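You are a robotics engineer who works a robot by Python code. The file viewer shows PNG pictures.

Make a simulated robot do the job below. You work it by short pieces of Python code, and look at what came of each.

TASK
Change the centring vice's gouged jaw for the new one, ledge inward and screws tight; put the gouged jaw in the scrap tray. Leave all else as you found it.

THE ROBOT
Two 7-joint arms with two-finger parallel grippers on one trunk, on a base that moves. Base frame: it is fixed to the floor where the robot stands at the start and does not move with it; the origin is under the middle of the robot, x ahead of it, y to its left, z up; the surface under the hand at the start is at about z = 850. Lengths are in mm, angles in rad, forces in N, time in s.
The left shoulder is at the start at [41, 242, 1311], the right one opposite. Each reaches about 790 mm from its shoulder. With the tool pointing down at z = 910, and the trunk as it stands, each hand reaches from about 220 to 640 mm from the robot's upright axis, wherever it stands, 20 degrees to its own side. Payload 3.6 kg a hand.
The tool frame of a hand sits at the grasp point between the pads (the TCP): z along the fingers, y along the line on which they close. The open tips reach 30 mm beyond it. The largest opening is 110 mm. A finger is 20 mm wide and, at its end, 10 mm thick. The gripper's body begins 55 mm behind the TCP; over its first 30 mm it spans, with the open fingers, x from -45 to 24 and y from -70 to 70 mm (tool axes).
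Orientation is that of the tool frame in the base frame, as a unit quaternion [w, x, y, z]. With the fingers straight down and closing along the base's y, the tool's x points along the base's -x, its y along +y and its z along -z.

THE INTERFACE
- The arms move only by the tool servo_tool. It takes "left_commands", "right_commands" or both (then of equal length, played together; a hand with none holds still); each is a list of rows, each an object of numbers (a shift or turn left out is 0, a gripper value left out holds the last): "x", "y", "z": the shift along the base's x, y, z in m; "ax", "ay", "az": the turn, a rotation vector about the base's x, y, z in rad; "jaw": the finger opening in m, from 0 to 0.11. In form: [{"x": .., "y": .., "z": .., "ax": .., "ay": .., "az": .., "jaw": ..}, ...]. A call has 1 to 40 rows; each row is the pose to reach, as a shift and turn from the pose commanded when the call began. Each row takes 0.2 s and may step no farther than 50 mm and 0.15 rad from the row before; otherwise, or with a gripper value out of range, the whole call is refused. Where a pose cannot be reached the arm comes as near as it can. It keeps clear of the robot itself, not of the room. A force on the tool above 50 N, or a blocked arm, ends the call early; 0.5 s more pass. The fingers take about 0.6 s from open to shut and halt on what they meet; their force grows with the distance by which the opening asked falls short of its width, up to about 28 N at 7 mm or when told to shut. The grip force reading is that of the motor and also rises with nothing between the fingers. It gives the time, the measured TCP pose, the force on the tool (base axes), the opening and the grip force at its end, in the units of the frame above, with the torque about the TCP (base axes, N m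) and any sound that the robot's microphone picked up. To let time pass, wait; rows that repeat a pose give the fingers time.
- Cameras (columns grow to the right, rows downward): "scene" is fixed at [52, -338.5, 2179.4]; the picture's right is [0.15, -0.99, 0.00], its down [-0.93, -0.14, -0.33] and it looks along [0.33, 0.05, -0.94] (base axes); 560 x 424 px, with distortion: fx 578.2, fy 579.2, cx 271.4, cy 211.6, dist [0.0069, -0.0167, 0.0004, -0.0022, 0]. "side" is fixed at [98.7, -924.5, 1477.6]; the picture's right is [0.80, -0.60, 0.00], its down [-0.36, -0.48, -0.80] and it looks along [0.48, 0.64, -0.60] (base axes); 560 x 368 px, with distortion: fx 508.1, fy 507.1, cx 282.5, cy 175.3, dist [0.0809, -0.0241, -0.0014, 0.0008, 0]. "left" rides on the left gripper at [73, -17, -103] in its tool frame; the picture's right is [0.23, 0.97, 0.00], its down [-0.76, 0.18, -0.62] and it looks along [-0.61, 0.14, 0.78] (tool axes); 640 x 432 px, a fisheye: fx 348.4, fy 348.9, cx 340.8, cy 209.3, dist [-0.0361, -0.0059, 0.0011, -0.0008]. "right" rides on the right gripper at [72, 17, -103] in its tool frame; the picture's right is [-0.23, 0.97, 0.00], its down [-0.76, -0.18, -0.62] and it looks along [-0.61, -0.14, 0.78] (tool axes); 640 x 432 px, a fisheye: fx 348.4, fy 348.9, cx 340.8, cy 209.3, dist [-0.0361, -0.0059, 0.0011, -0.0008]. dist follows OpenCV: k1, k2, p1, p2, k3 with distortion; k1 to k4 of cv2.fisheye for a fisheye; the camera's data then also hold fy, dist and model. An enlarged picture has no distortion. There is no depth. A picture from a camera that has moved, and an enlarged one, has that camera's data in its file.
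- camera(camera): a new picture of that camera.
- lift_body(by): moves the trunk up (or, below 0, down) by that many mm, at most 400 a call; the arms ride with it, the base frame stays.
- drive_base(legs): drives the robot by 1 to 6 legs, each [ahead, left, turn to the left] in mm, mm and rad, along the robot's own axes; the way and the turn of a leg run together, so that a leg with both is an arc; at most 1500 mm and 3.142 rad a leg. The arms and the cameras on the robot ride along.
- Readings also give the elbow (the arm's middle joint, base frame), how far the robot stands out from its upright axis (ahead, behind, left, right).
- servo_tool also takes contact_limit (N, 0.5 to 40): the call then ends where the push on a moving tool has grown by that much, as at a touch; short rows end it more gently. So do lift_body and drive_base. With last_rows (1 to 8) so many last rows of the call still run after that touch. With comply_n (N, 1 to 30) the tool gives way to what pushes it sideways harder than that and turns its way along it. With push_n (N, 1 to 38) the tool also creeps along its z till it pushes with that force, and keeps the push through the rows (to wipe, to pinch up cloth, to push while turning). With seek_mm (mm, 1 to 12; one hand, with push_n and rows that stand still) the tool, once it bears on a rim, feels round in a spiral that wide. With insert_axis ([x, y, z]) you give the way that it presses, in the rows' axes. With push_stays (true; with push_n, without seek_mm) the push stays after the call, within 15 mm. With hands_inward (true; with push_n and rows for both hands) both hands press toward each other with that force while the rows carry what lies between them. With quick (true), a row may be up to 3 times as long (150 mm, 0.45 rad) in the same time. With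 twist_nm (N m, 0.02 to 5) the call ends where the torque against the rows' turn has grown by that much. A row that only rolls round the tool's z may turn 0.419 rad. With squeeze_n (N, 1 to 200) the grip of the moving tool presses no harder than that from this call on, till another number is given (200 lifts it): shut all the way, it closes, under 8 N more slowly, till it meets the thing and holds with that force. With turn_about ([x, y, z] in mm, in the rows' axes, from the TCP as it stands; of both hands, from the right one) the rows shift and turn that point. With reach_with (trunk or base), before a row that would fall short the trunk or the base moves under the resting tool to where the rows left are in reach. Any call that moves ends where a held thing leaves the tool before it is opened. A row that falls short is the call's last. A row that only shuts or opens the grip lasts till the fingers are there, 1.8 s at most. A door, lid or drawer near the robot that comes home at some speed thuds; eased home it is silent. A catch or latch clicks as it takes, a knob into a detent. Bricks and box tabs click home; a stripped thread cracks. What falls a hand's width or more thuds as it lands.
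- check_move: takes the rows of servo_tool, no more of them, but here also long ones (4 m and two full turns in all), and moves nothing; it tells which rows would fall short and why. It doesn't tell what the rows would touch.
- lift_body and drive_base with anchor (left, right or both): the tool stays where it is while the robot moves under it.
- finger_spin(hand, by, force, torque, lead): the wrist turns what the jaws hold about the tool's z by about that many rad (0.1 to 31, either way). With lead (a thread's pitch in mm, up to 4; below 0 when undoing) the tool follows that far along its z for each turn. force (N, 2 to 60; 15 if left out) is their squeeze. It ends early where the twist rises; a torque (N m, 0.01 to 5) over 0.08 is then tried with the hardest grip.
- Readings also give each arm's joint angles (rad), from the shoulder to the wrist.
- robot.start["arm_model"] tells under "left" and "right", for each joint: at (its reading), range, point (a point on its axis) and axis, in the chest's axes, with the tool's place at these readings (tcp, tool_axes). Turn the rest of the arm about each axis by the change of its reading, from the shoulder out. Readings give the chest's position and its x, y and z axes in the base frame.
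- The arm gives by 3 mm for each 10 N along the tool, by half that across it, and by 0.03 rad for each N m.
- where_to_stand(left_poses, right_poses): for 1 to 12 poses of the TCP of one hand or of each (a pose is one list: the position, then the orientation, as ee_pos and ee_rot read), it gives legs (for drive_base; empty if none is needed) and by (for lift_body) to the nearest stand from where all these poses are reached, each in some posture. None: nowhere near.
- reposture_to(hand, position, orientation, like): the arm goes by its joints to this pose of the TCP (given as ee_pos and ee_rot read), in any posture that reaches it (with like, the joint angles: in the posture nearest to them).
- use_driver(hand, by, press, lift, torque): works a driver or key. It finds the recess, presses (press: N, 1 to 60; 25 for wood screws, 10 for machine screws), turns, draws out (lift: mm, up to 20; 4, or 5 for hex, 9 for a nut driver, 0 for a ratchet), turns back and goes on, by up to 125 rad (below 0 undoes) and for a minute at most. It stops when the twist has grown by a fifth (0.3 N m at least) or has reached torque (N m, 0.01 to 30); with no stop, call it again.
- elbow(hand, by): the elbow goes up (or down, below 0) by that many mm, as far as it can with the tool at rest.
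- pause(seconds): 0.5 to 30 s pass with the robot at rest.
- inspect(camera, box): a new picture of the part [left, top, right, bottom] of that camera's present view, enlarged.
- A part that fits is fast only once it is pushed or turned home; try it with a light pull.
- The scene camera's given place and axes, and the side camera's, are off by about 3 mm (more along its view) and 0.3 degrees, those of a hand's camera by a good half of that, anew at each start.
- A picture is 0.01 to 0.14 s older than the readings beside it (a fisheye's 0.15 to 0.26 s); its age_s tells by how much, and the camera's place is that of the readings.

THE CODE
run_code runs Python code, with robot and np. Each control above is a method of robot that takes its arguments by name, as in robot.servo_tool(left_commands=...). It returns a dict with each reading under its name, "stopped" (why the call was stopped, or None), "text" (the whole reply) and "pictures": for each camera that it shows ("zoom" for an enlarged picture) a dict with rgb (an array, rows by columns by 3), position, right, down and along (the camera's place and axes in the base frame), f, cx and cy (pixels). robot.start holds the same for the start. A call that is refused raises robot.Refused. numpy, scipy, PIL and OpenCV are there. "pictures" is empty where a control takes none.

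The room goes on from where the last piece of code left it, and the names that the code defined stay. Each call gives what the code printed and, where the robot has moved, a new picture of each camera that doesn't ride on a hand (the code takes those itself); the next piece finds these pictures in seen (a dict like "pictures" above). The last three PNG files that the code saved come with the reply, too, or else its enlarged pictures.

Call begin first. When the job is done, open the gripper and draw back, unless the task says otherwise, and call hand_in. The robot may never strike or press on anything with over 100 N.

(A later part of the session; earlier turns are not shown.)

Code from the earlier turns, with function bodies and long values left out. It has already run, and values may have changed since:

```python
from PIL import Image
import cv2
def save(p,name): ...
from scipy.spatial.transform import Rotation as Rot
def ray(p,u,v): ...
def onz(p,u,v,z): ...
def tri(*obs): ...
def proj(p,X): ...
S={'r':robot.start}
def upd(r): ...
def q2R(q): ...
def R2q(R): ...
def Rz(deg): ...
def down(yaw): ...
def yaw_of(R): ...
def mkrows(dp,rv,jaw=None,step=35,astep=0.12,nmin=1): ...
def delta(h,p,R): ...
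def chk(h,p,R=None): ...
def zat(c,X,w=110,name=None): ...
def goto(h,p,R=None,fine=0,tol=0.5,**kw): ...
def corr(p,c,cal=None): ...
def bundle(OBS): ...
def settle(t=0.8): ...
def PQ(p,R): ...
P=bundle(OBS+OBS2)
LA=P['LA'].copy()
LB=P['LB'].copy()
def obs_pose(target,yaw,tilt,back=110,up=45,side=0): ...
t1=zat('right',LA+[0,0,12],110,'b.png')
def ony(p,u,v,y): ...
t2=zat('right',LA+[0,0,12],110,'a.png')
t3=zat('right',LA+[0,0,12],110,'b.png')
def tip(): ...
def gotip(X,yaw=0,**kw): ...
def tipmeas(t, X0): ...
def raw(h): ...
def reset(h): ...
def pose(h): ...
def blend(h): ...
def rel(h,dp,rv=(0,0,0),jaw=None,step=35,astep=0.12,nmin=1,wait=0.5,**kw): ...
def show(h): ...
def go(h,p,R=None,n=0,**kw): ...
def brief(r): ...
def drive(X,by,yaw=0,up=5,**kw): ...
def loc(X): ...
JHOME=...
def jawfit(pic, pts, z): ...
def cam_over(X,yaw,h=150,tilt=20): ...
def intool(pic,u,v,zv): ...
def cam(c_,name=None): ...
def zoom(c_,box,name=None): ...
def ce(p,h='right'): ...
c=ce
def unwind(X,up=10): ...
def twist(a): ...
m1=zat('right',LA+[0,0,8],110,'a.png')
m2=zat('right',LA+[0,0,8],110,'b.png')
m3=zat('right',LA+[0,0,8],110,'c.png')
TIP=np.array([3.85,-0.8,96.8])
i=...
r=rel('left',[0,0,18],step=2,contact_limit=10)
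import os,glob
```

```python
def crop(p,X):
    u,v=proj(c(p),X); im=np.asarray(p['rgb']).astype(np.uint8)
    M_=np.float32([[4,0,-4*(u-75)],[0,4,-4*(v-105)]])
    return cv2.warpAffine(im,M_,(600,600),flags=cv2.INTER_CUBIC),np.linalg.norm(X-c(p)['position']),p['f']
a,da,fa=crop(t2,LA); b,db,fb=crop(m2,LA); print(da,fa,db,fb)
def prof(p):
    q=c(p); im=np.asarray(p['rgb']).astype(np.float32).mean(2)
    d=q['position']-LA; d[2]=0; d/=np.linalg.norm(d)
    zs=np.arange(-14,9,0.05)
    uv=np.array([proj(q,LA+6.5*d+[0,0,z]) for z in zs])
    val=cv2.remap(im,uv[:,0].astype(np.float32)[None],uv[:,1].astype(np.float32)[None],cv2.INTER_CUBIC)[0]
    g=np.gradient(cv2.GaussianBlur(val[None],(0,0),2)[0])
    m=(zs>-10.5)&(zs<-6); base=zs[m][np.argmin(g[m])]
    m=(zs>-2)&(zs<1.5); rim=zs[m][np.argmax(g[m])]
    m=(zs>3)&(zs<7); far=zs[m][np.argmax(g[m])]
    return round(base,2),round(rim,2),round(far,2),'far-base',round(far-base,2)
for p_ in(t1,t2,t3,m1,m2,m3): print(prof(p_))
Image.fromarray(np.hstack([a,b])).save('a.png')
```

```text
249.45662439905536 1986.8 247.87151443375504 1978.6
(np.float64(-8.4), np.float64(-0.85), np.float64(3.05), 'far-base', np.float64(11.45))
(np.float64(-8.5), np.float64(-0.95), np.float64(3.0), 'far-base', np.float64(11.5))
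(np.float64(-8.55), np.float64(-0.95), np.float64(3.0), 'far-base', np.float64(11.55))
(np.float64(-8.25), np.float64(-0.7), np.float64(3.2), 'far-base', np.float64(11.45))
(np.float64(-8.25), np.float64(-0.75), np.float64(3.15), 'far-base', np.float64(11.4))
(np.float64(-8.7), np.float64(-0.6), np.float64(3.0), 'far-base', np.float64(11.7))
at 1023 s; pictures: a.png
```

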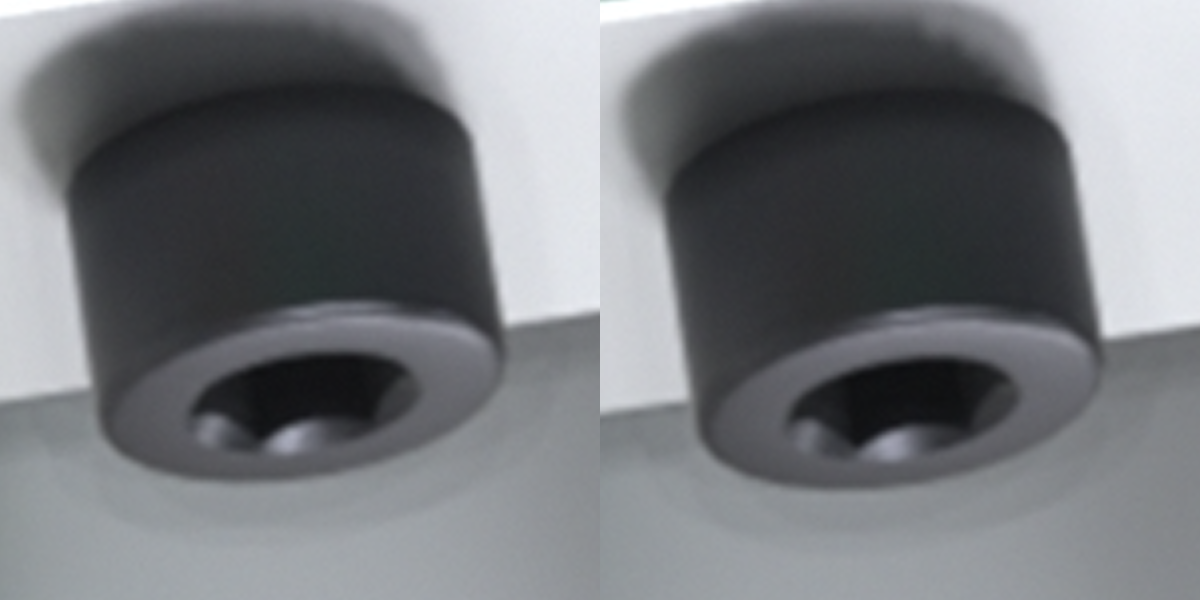

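```python
gotip(LA+[0,0,30],-90); gotip(LA+[0,0,12],-90,step=10); m2=zat('right',LA+[0,0,12],110,'a.png'); M2=pose('left')
gotip(LA+[0,0,12],0); m3=zat('right',LA+[0,0,12],110,'b.png'); M3=pose('left')
for m,M_ in((m2,M2),(m3,M3)): print(proj(c(m),M_[0]+M_[1].apply(TIP)),proj(c(m),M_[0]+M_[1].apply(TIP)+[0,0,30]),proj(c(m),LA))
```

```text
left t 1024.5 est [ 415.18 -222.88 1070.91] raw [ 415.4 -223.3 1071.4] yaw -89.97 z [-0.5  1.4] F [-0.22, -0.33, -0.92] T [0.01, 0.02, 0.01] gap 17.3 gf 28.1
tip [ 414.33 -218.89  974.12]
left t 1025.8 est [ 415.08 -222.83 1052.6 ] raw [ 415.1 -223.3 1052.4] yaw -89.98 z [-0.   0.7] F [-0.03, 0.09, -0.59] T [-0.02, 0.05, -0.04] gap 17.3 gf 28.4
tip [ 414.27 -218.91  955.8 ]
left t 1029.5 est [ 417.78 -218.25 1052.31] raw [ 417.1 -218.7 1051.6] yaw 0.04 z [1.3 2. ] F [-0.49, 0.07, -0.67] T [-0.03, -0.03, -0.05] gap 17.3 gf 28.0
tip [ 414.06 -218.86  955.5 ]
[315.4  311.99] [353.27 548.76] [301.43 224.12]
[318.43 309.18] [355.89 545.85] [303.19 223.64]
at 1029 s; pictures: scene, side, a.png, b.png
```

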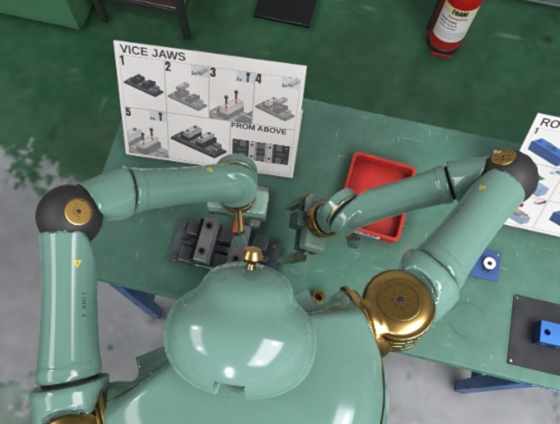

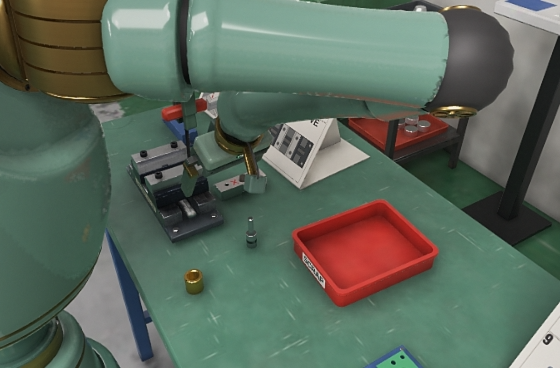

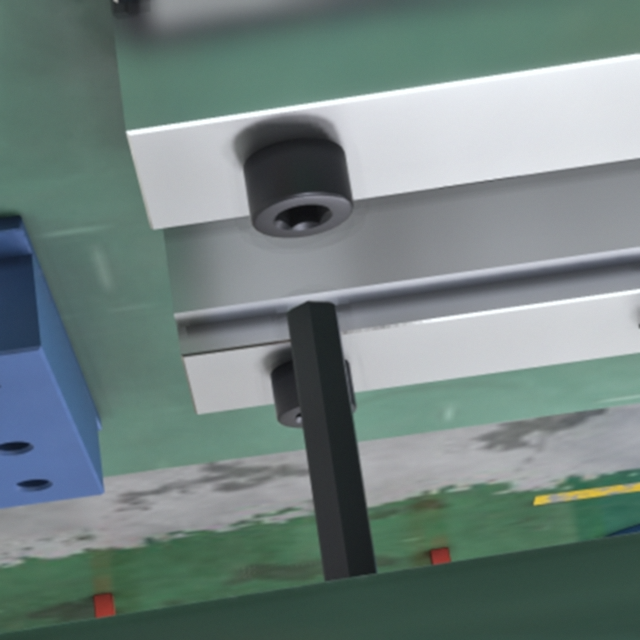

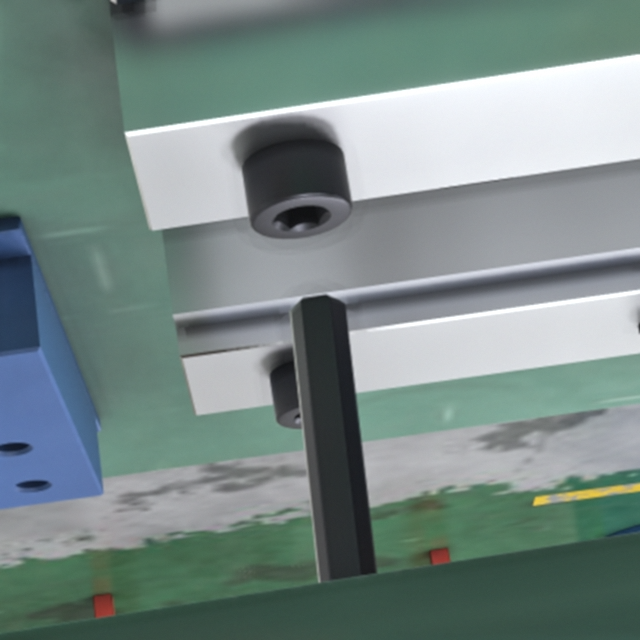

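```python
RK=down(-4.7)*Rot.from_euler('y',-0.04); print(RK.apply([0.04,0,1]))
def gokey(X,**kw):
    r=go('left',np.array(X)-RK.apply(TIP),RK,**kw); print('tip',tip()); return r
gokey(LA+[0,0,50])
H1=np.array([507.0,-12.2,878.0])
gokey([H1[0],H1[1],990])
go('right',[450,-330,1020],down(120))
gokey([H1[0],H1[1],950]); ka=zoom('left',[250,20,470,240],'a.png'); print(proj(ce(ka,'left'),H1),proj(ce(ka,'left'),P['Lh2']),proj(ce(ka,'left'),P['Lh3']))
gokey(H1+[0,0,8],step=15,n=1)
zoom('side',[140,85,233,146],'b.png'); kb=zoom('left',[250,20,470,240],'c.png'); print(proj(ce(kb,'left'),P['Lh2']),proj(ce(kb,'left'),P['Lh3']))
```

```text
[ 0. -0. -1.]
left t 1030.8 est [ 414.31 -217.62 1090.91] raw [ 414.3 -216.4 1091.4] yaw -4.64 z [38.9 -2.3] F [-0.17, 0.2, -0.46] T [-0.04, 0.0, -0.03] gap 17.3 gf 27.9
tip [ 414.17 -218.32  994.03]
left t 1033.2 est [ 506.79  -11.3  1086.92] raw [ 506.3  -11.1 1087. ] yaw -4.66 z [40.5 -3.4] F [0.3, 0.31, -0.72] T [0.06, -0.01, 0.05] gap 17.3 gf 28.4
tip [506.82 -12.12 990.04]
right t 1035.6 est [ 450.07 -329.93 1020.03] raw [ 450.2 -329.8 1020.1] yaw 120.08 z [-0.  0.] F [-0.38, -0.6, 0.18] T [0.0, 0.0, 0.04] gap 109.9 gf 0.0
left t 1036.9 est [ 506.81  -11.53 1046.93] raw [ 506.1  -11.9 1047.1] yaw -4.67 z [40.4 -3.4] F [0.2, 0.05, -0.37] T [-0.02, 0.01, -0.02] gap 17.3 gf 28.7
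tip [506.81 -12.34 950.06]
[266.5  151.95] [419.51 193.24] [525.15 219.62]
left t 1039.5 est [507.03 -11.15 982.86] raw [507.  -10.4 982.8] yaw -4.67 z [40.4 -3.4] F [0.43, 0.24, -0.69] T [-0.02, 0.03, 0.0] gap 17.3 gf 27.8
tip [507.04 -11.96 885.98]
[451.69 281.35] [580.92 312.87]
at 1040 s; pictures: scene, side, a.png, b.png, c.png
```

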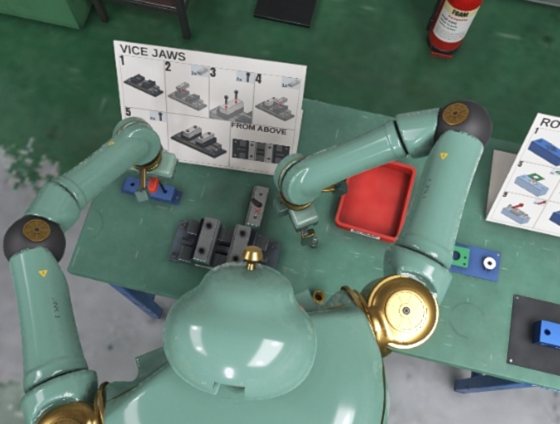

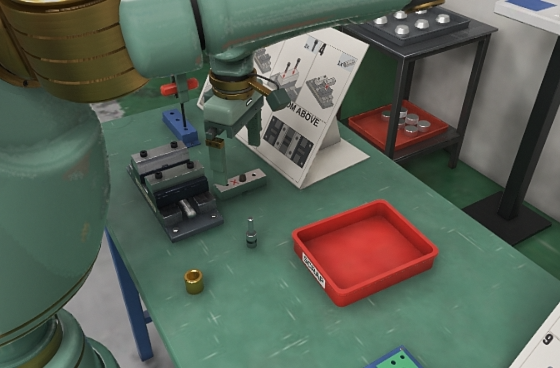

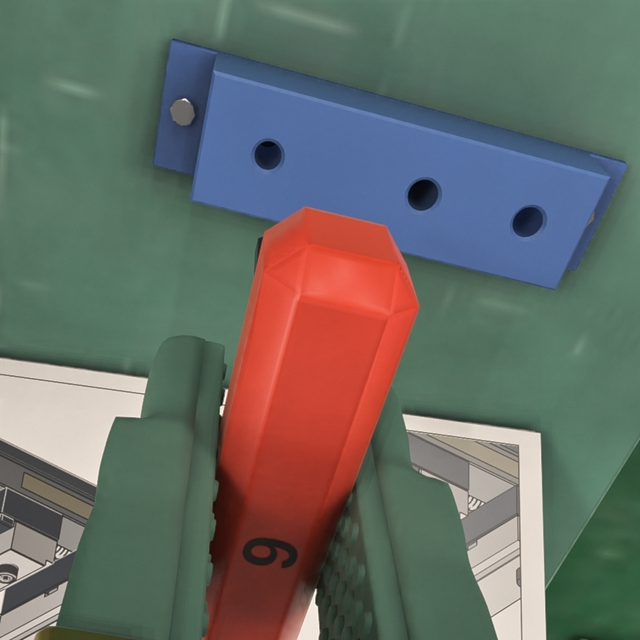

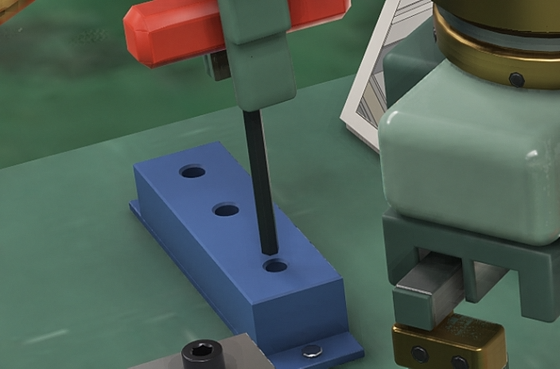

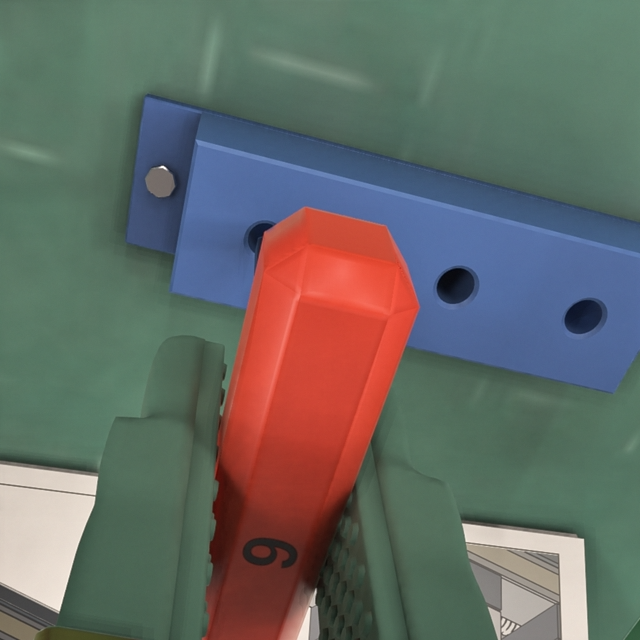

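```python
rel('left',[1.4,0,0])
r=rel('left',[0,0,-16],step=1,contact_limit=3); settle(0.5); show('left'); print(tip())
if not r['stopped']:
    r=rel('left',[0,0,-20],step=1,contact_limit=4); settle(0.5); show('left'); print(tip())
zoom('side',[140,85,233,146],'a.png')
```

```text
!! stopped in row 9 (left hand): the force on the tool changed by as much as was asked; the commanded pose now lies on the row's line, as far along as the tool got []
left t 1043.3 est [508.  -10.7 976.6] raw [508.1 -10.6 976.7] yaw -4.59 z [41.9 -3.7] F [-0.4, -0.11, -0.15] T [-0.05, 0.03, 0.0] gap 17.3 gf 27.9
[508.16 -11.55 879.72]
at 1043 s; pictures: scene, side, a.png
```

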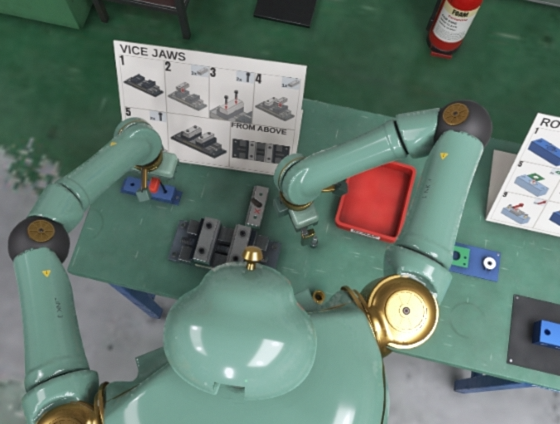

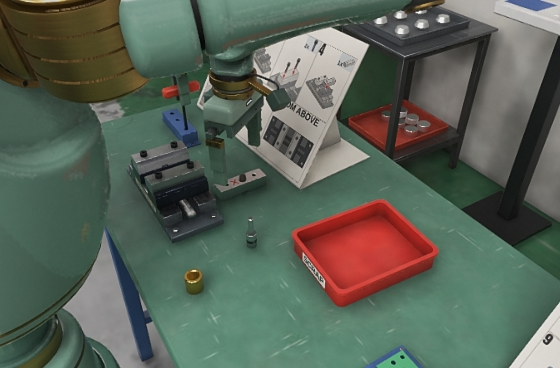

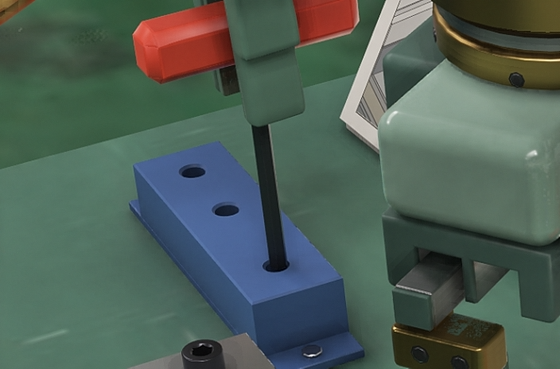

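```python
rel('left',[0,0,1.5]); rel('left',[-0.6,-0.9,0])
r=rel('left',[0,0,-10],step=0.7,contact_limit=3); settle(0.5); show('left'); print(tip())
if not r['stopped']:
    r=rel('left',[0,0,-20],step=1,contact_limit=4); settle(0.5); show('left'); print(tip())
zoom('side',[140,85,233,146],'a.png')
```

```text
left t 1049.5 est [507.75 -12.38 967.38] raw [507.9 -12.4 967. ] yaw -4.59 z [41.4 -3.2] F [-0.61, 0.38, -0.64] T [0.02, 0.06, -0.03] gap 17.3 gf 28.2
[507.86 -13.17 870.5 ]
!! stopped in row 16 (left hand): the force on the tool changed by as much as was asked; the commanded pose now lies on the row's line, as far along as the tool got []
left t 1053.7 est [508.4 -13.1 952.8] raw [507.9 -12.7 953.1] yaw -4.59 z [40.  -1.6] F [-0.35, 0.24, 0.04] T [0.01, -0.02, 0.02] gap 17.3 gf 27.5
[508.37 -13.74 855.92]
at 1054 s; pictures: scene, side, a.png
```

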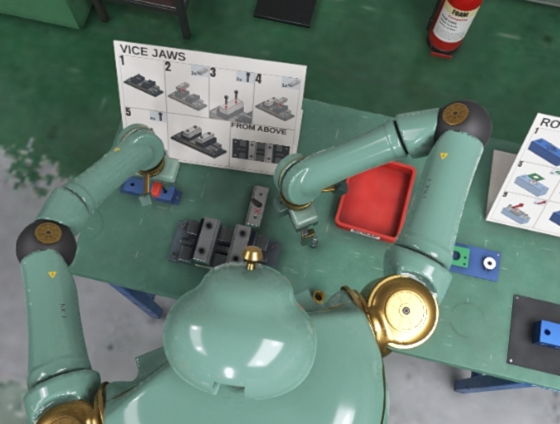

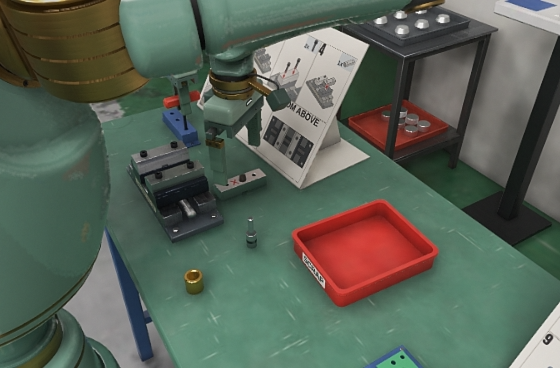

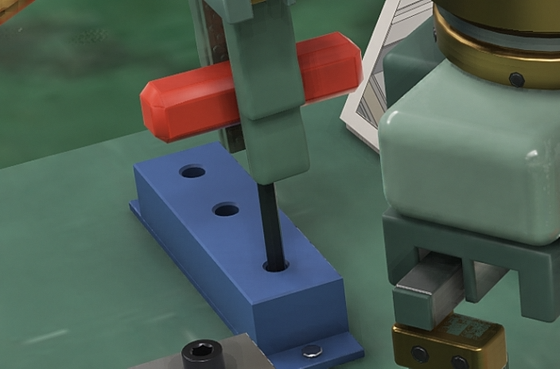

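```python
upd(robot.servo_tool(left_commands=[{'jaw':0.024}]*3+[{'jaw':0.06}]*3)); settle(0.5); reset('left')
rel('left',[0,0,80],step=20)
go('left',[420,40,1130],down(0),jaw=110)
zoom('side',[140,85,233,146],'a.png')
go('right',[500,-260,1010],down(175.3),jaw=56)
go('right',[506.5,-234,945],down(175.3),step=20)
oj=zat('right',[506,-237,875],210,'b.png')
```

```text
left t 1059.8 est [ 420.2   40.3 1130.2] raw [ 420.6   40.9 1130.6] yaw 0.04 z [0.7 0. ] F [0.05, 0.1, -0.19] T [0.01, -0.02, 0.02] gap 109.9 gf 0.1
right t 1062.5 est [ 499.97 -259.83 1010.03] raw [ 499.9 -259.5 1010.1] yaw 175.41 z [-1.3  0.7] F [0.1, 0.16, 0.19] T [0.0, 0.02, -0.01] gap 55.5 gf 0.0
right t 1064.2 est [ 506.17 -233.87  945.3 ] raw [ 505.5 -233.6  945.9] yaw 175.38 z [ 1.3 -0.1] F [0.2, -0.18, 0.13] T [0.01, -0.01, -0.01] gap 55.5 gf 0.0
at 1064 s; pictures: scene, side, a.png, b.png
```

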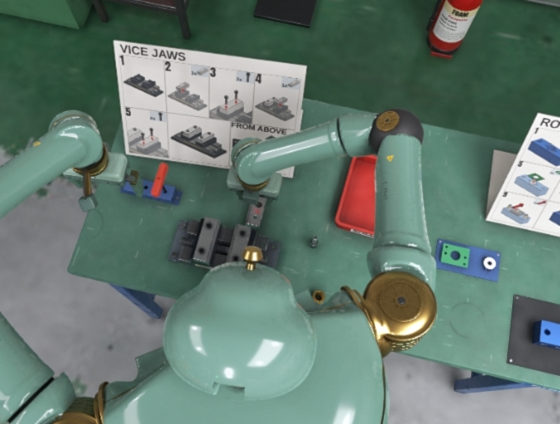

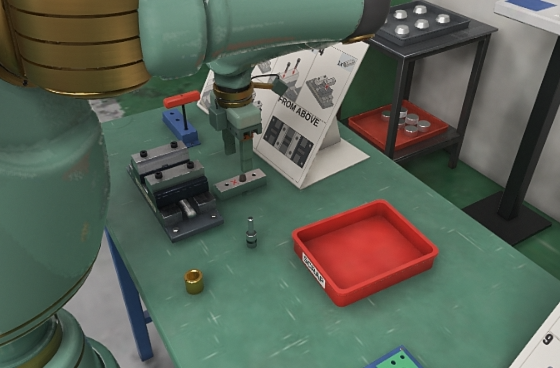

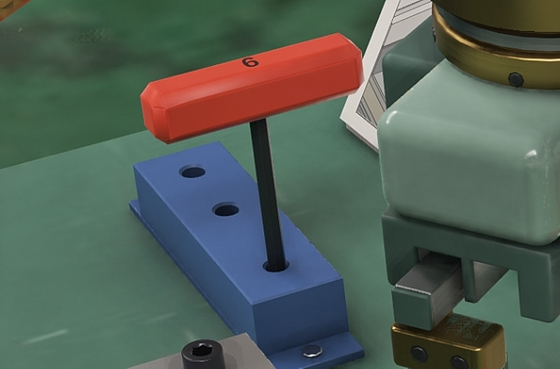

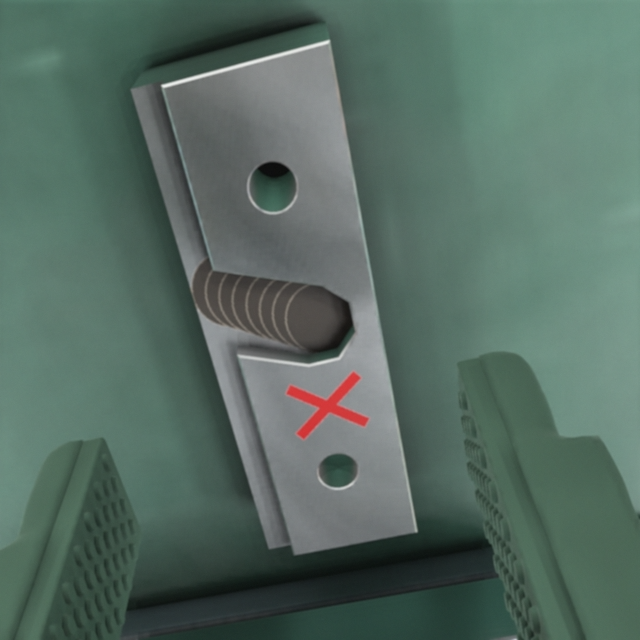

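```python
OC,OY=jawfit(oj,[(273,188),(337,470),(163,86),(330,41),(294,555),(417,532)],875.3); print(OC,OY)
OG=OC+3*Rz(OY).apply([0,-1,0])
r=go('right',[OG[0],OG[1],905],down(OY),step=10,contact_limit=4)
if not r['stopped']: r=go('right',[OG[0],OG[1],887],down(OY),step=4,contact_limit=4)
if not r['stopped']:
    upd(robot.servo_tool(right_commands=[{'jaw':0.0}],squeeze_n=8)); show('right')
    upd(robot.servo_tool(right_commands=[{'jaw':0.0}]*3,squeeze_n=200)); settle(0.5); show('right')
    rel('right',[0,0,30],step=8); rel('right',[0,0,85],step=20); show('right')
    go('right',[540,-400,1003],down(172),step=20)
    go('right',[573,-514,985],down(171.5),step=20)
    print(S['r']['right_elbow'])
    cam('right','a.png')
```

```text
holes 59.16232306221268 len 98.9059224092246 99.04945715165441 w 28.494880635971622
[ 507.78 -236.19  875.3 ] 175.44197233838375
right t 1066.7 est [ 508.07 -232.8   905.27] raw [ 508.2 -231.6  906.1] yaw 175.46 z [ 1. -0.] F [-0.41, 0.02, 0.21] T [0.02, 0.03, 0.0] gap 55.5 gf 0.0
right t 1068.6 est [ 508.08 -233.1   886.92] raw [ 508.3 -232.7  886.6] yaw 175.46 z [ 0.8 -0. ] F [-0.26, 0.29, 0.04] T [-0.01, 0.01, -0.01] gap 55.5 gf 0.1
right t 1070.3 est [ 508.08 -233.1   886.92] raw [ 508.7 -232.9  886.1] yaw 175.46 z [ 0.8 -0. ] F [-0.07, 0.03, -0.06] T [0.0, -0.06, 0.01] gap 35.1 gf 8.3
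right t 1071.5 est [ 508.08 -233.1   886.92] raw [ 508.  -232.8  886.1] yaw 175.46 z [ 0.8 -0. ] F [0.09, -0.61, 2.01] T [0.02, 0.13, -0.02] gap 34.4 gf 27.6
right t 1075.2 est [ 507.79 -233.16 1001.71] raw [ 507.2 -233.5 1001.3] yaw 175.49 z [ 0.4 -0.9] F [0.11, 0.05, -1.74] T [0.01, -0.03, 0.0] gap 34.8 gf 28.1
right t 1078.0 est [ 540.4  -399.7  1003.13] raw [ 541.2 -399.1 1003.4] yaw 172.11 z [-1.3  0.8] F [0.09, -0.01, -2.07] T [0.0, -0.01, 0.02] gap 34.8 gf 28.5
right t 1080.5 est [ 573.1 -514.6  985.2] raw [ 573.3 -515.8  985.6] yaw 171.43 z [ 1.3 -0.8] F [0.26, 0.0, -2.21] T [-0.01, 0.01, 0.0] gap 34.8 gf 27.7
[431.4, -727.2, 1313.7]
at 1080 s; pictures: scene, side, a.png
```

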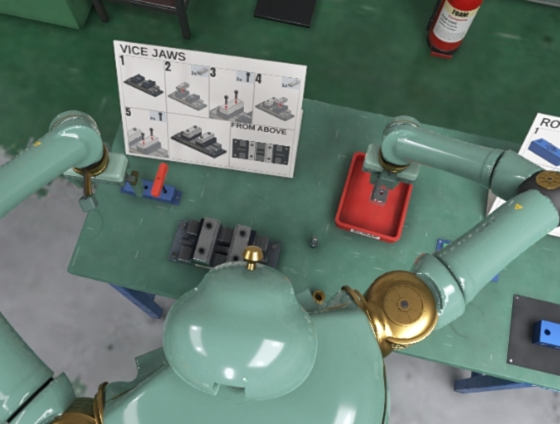

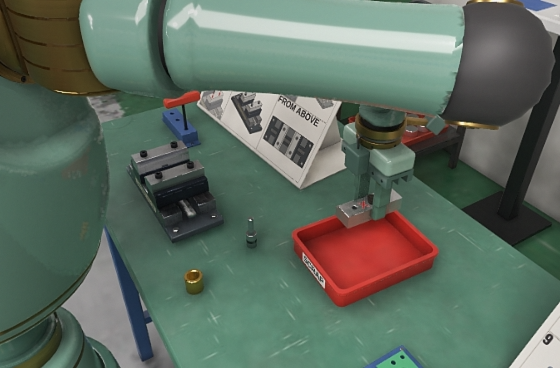

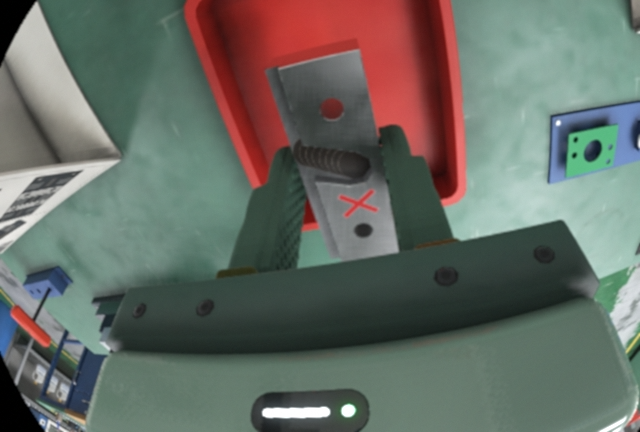

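```python
r=rel('right',[0,0,-80],step=10,contact_limit=5); show('right')
if not r['stopped']: r=rel('right',[0,0,-22],step=1.5,contact_limit=4); settle(0.5); show('right')
if r['stopped'] and pose('right')[0][2]<896:
    rel('right',[0,0,0],jaw=56,nmin=4)
    rel('right',[0,0,130],step=25); show('right')
zoom('side',[285,190,445,310],'a.png')
```

```text
right t 1084.6 est [ 573.4  -514.57  904.5 ] raw [ 574.  -514.5  903.1] yaw 171.42 z [ 2.1 -1.3] F [-0.02, 0.02, -2.04] T [0.02, -0.03, 0.0] gap 34.8 gf 27.2
!! stopped in row 12 (right hand): the force on the tool changed by as much as was asked; the commanded pose now lies on the row's line, as far along as the tool got []
right t 1088.0 est [ 574.2 -514.6  890.8] raw [ 574.3 -514.5  890.8] yaw 171.28 z [ 1.8 -2.1] F [-0.48, 0.08, -1.72] T [0.03, 0.07, -0.01] gap 34.8 gf 27.7
right t 1091.8 est [ 573.7 -514.4 1020.8] raw [ 572.8 -514.2 1020.8] yaw 171.28 z [ 1.8 -2.8] F [0.22, -0.2, -0.08] T [0.02, 0.0, 0.02] gap 55.3 gf 0.0
at 1092 s; pictures: scene, side, a.png
```

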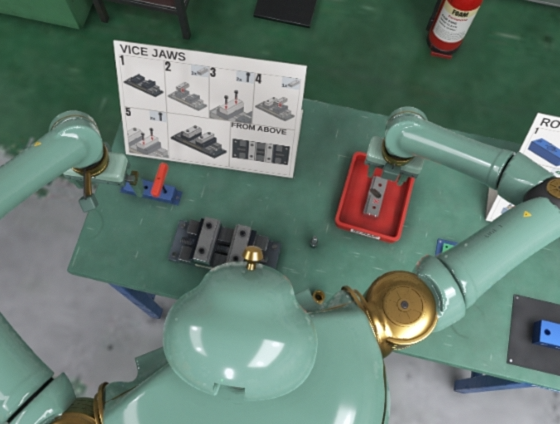

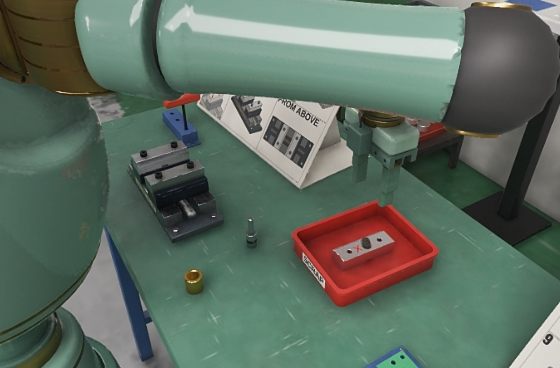

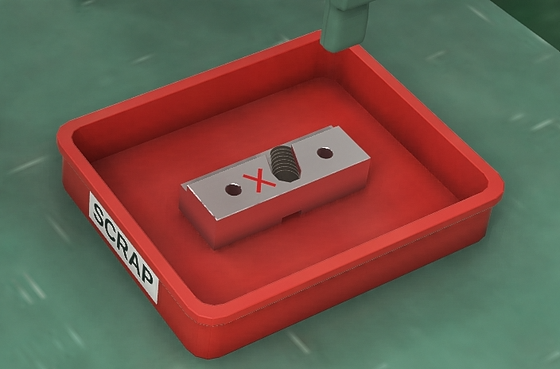

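```python
go('right',[470,-330,1030],down(175.3),jaw=52)
G=JHOME[0].copy()
go('right',[G[0],G[1],1010],down(175.3))
r=go('right',[G[0],G[1],950],down(175.3),step=8,contact_limit=4)
if not r['stopped']:
    upd(robot.servo_tool(right_commands=[{'jaw':0.0}],squeeze_n=8))
    upd(robot.servo_tool(right_commands=[{'jaw':0.0}]*3,squeeze_n=200)); settle(0.5); show('right')
    r=rel('right',[0,0,3.5],step=0.5,contact_limit=12); settle(0.5); show('right')
    zoom('side',[125,130,218,191],'a.png')
    upd(robot.servo_tool(right_commands=[{'jaw':0.052}]*4)); settle(0.5); reset('right')
rel('right',[0,0,75],step=20)
go('right',[440,-330,1090],down(130),jaw=110)
go('right',[500,-440,1130],down(90))
zoom('side',[125,135,218,196],'b.png'); zoom('scene',[155,200,295,300],'c.png')
```

```text
right t 1094.2 est [ 469.73 -329.9  1029.4 ] raw [ 469.2 -329.7 1028.2] yaw 175.38 z [-1.9  1.4] F [-0.02, 0.0, 0.38] T [-0.01, 0.03, 0.02] gap 51.7 gf 0.1
right t 1096.1 est [ 383.88 -213.34 1010.23] raw [ 383.6 -213.7 1010.7] yaw 175.38 z [-2.  -0.6] F [0.16, 0.37, 0.29] T [0.01, -0.05, 0.02] gap 51.7 gf 0.0
right t 1099.3 est [ 384.28 -213.11  950.2 ] raw [ 384.8 -213.   950.6] yaw 175.34 z [1.4 0.6] F [-0.19, 0.4, 0.01] T [-0.02, -0.02, -0.03] gap 51.7 gf 0.1
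right t 1102.1 est [ 384.28 -213.11  950.2 ] raw [ 385.  -213.1  950. ] yaw 175.34 z [1.4 0.6] F [1.69, -0.74, -0.14] T [0.4, -0.05, 0.03] gap 34.7 gf 27.9
right t 1104.7 est [ 384.46 -213.11  952.8 ] raw [ 385.  -213.1  950.1] yaw 175.33 z [1.5 0.9] F [0.98, -0.55, -10.23] T [-0.1, 0.1, -0.07] gap 34.9 gf 27.6
right t 1111.3 est [ 439.6 -330.3 1090.9] raw [ 438.8 -330.9 1092.7] yaw 129.98 z [-0. -0.] F [-0.14, 0.18, -0.16] T [-0.01, -0.03, -0.01] gap 110.2 gf 0.0
right t 1113.6 est [ 499.67 -440.1  1130.37] raw [ 499.  -440.3 1131.1] yaw 90.03 z [0.9 0.9] F [0.17, 0.07, 0.08] T [-0.04, -0.01, 0.01] gap 110.2 gf 0.2
at 1114 s; pictures: scene, side, a.png, b.png, c.png
```

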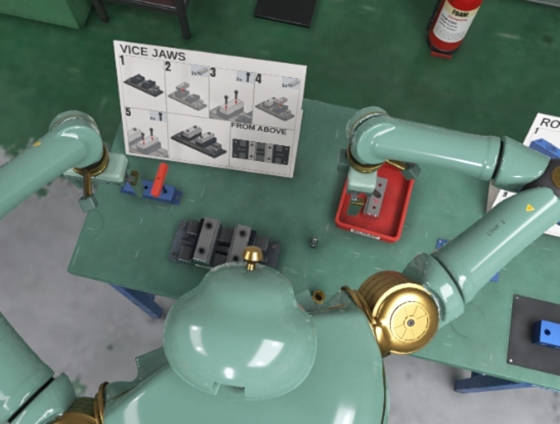

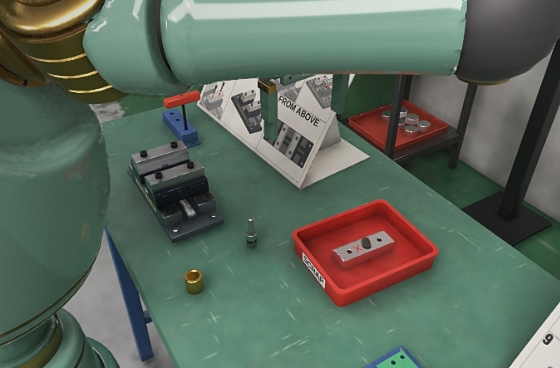

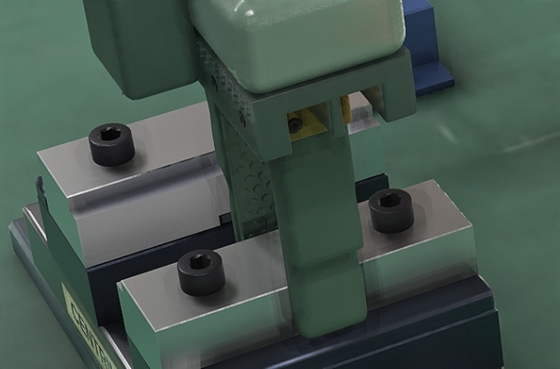

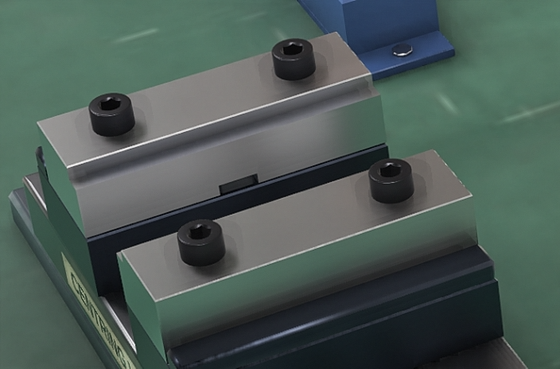

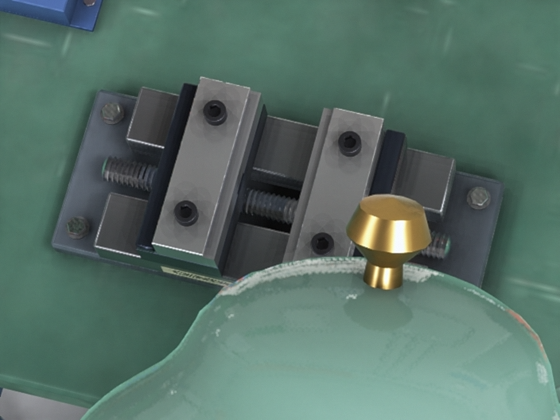

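Request:
hand_in()

```text
Handed in.
```

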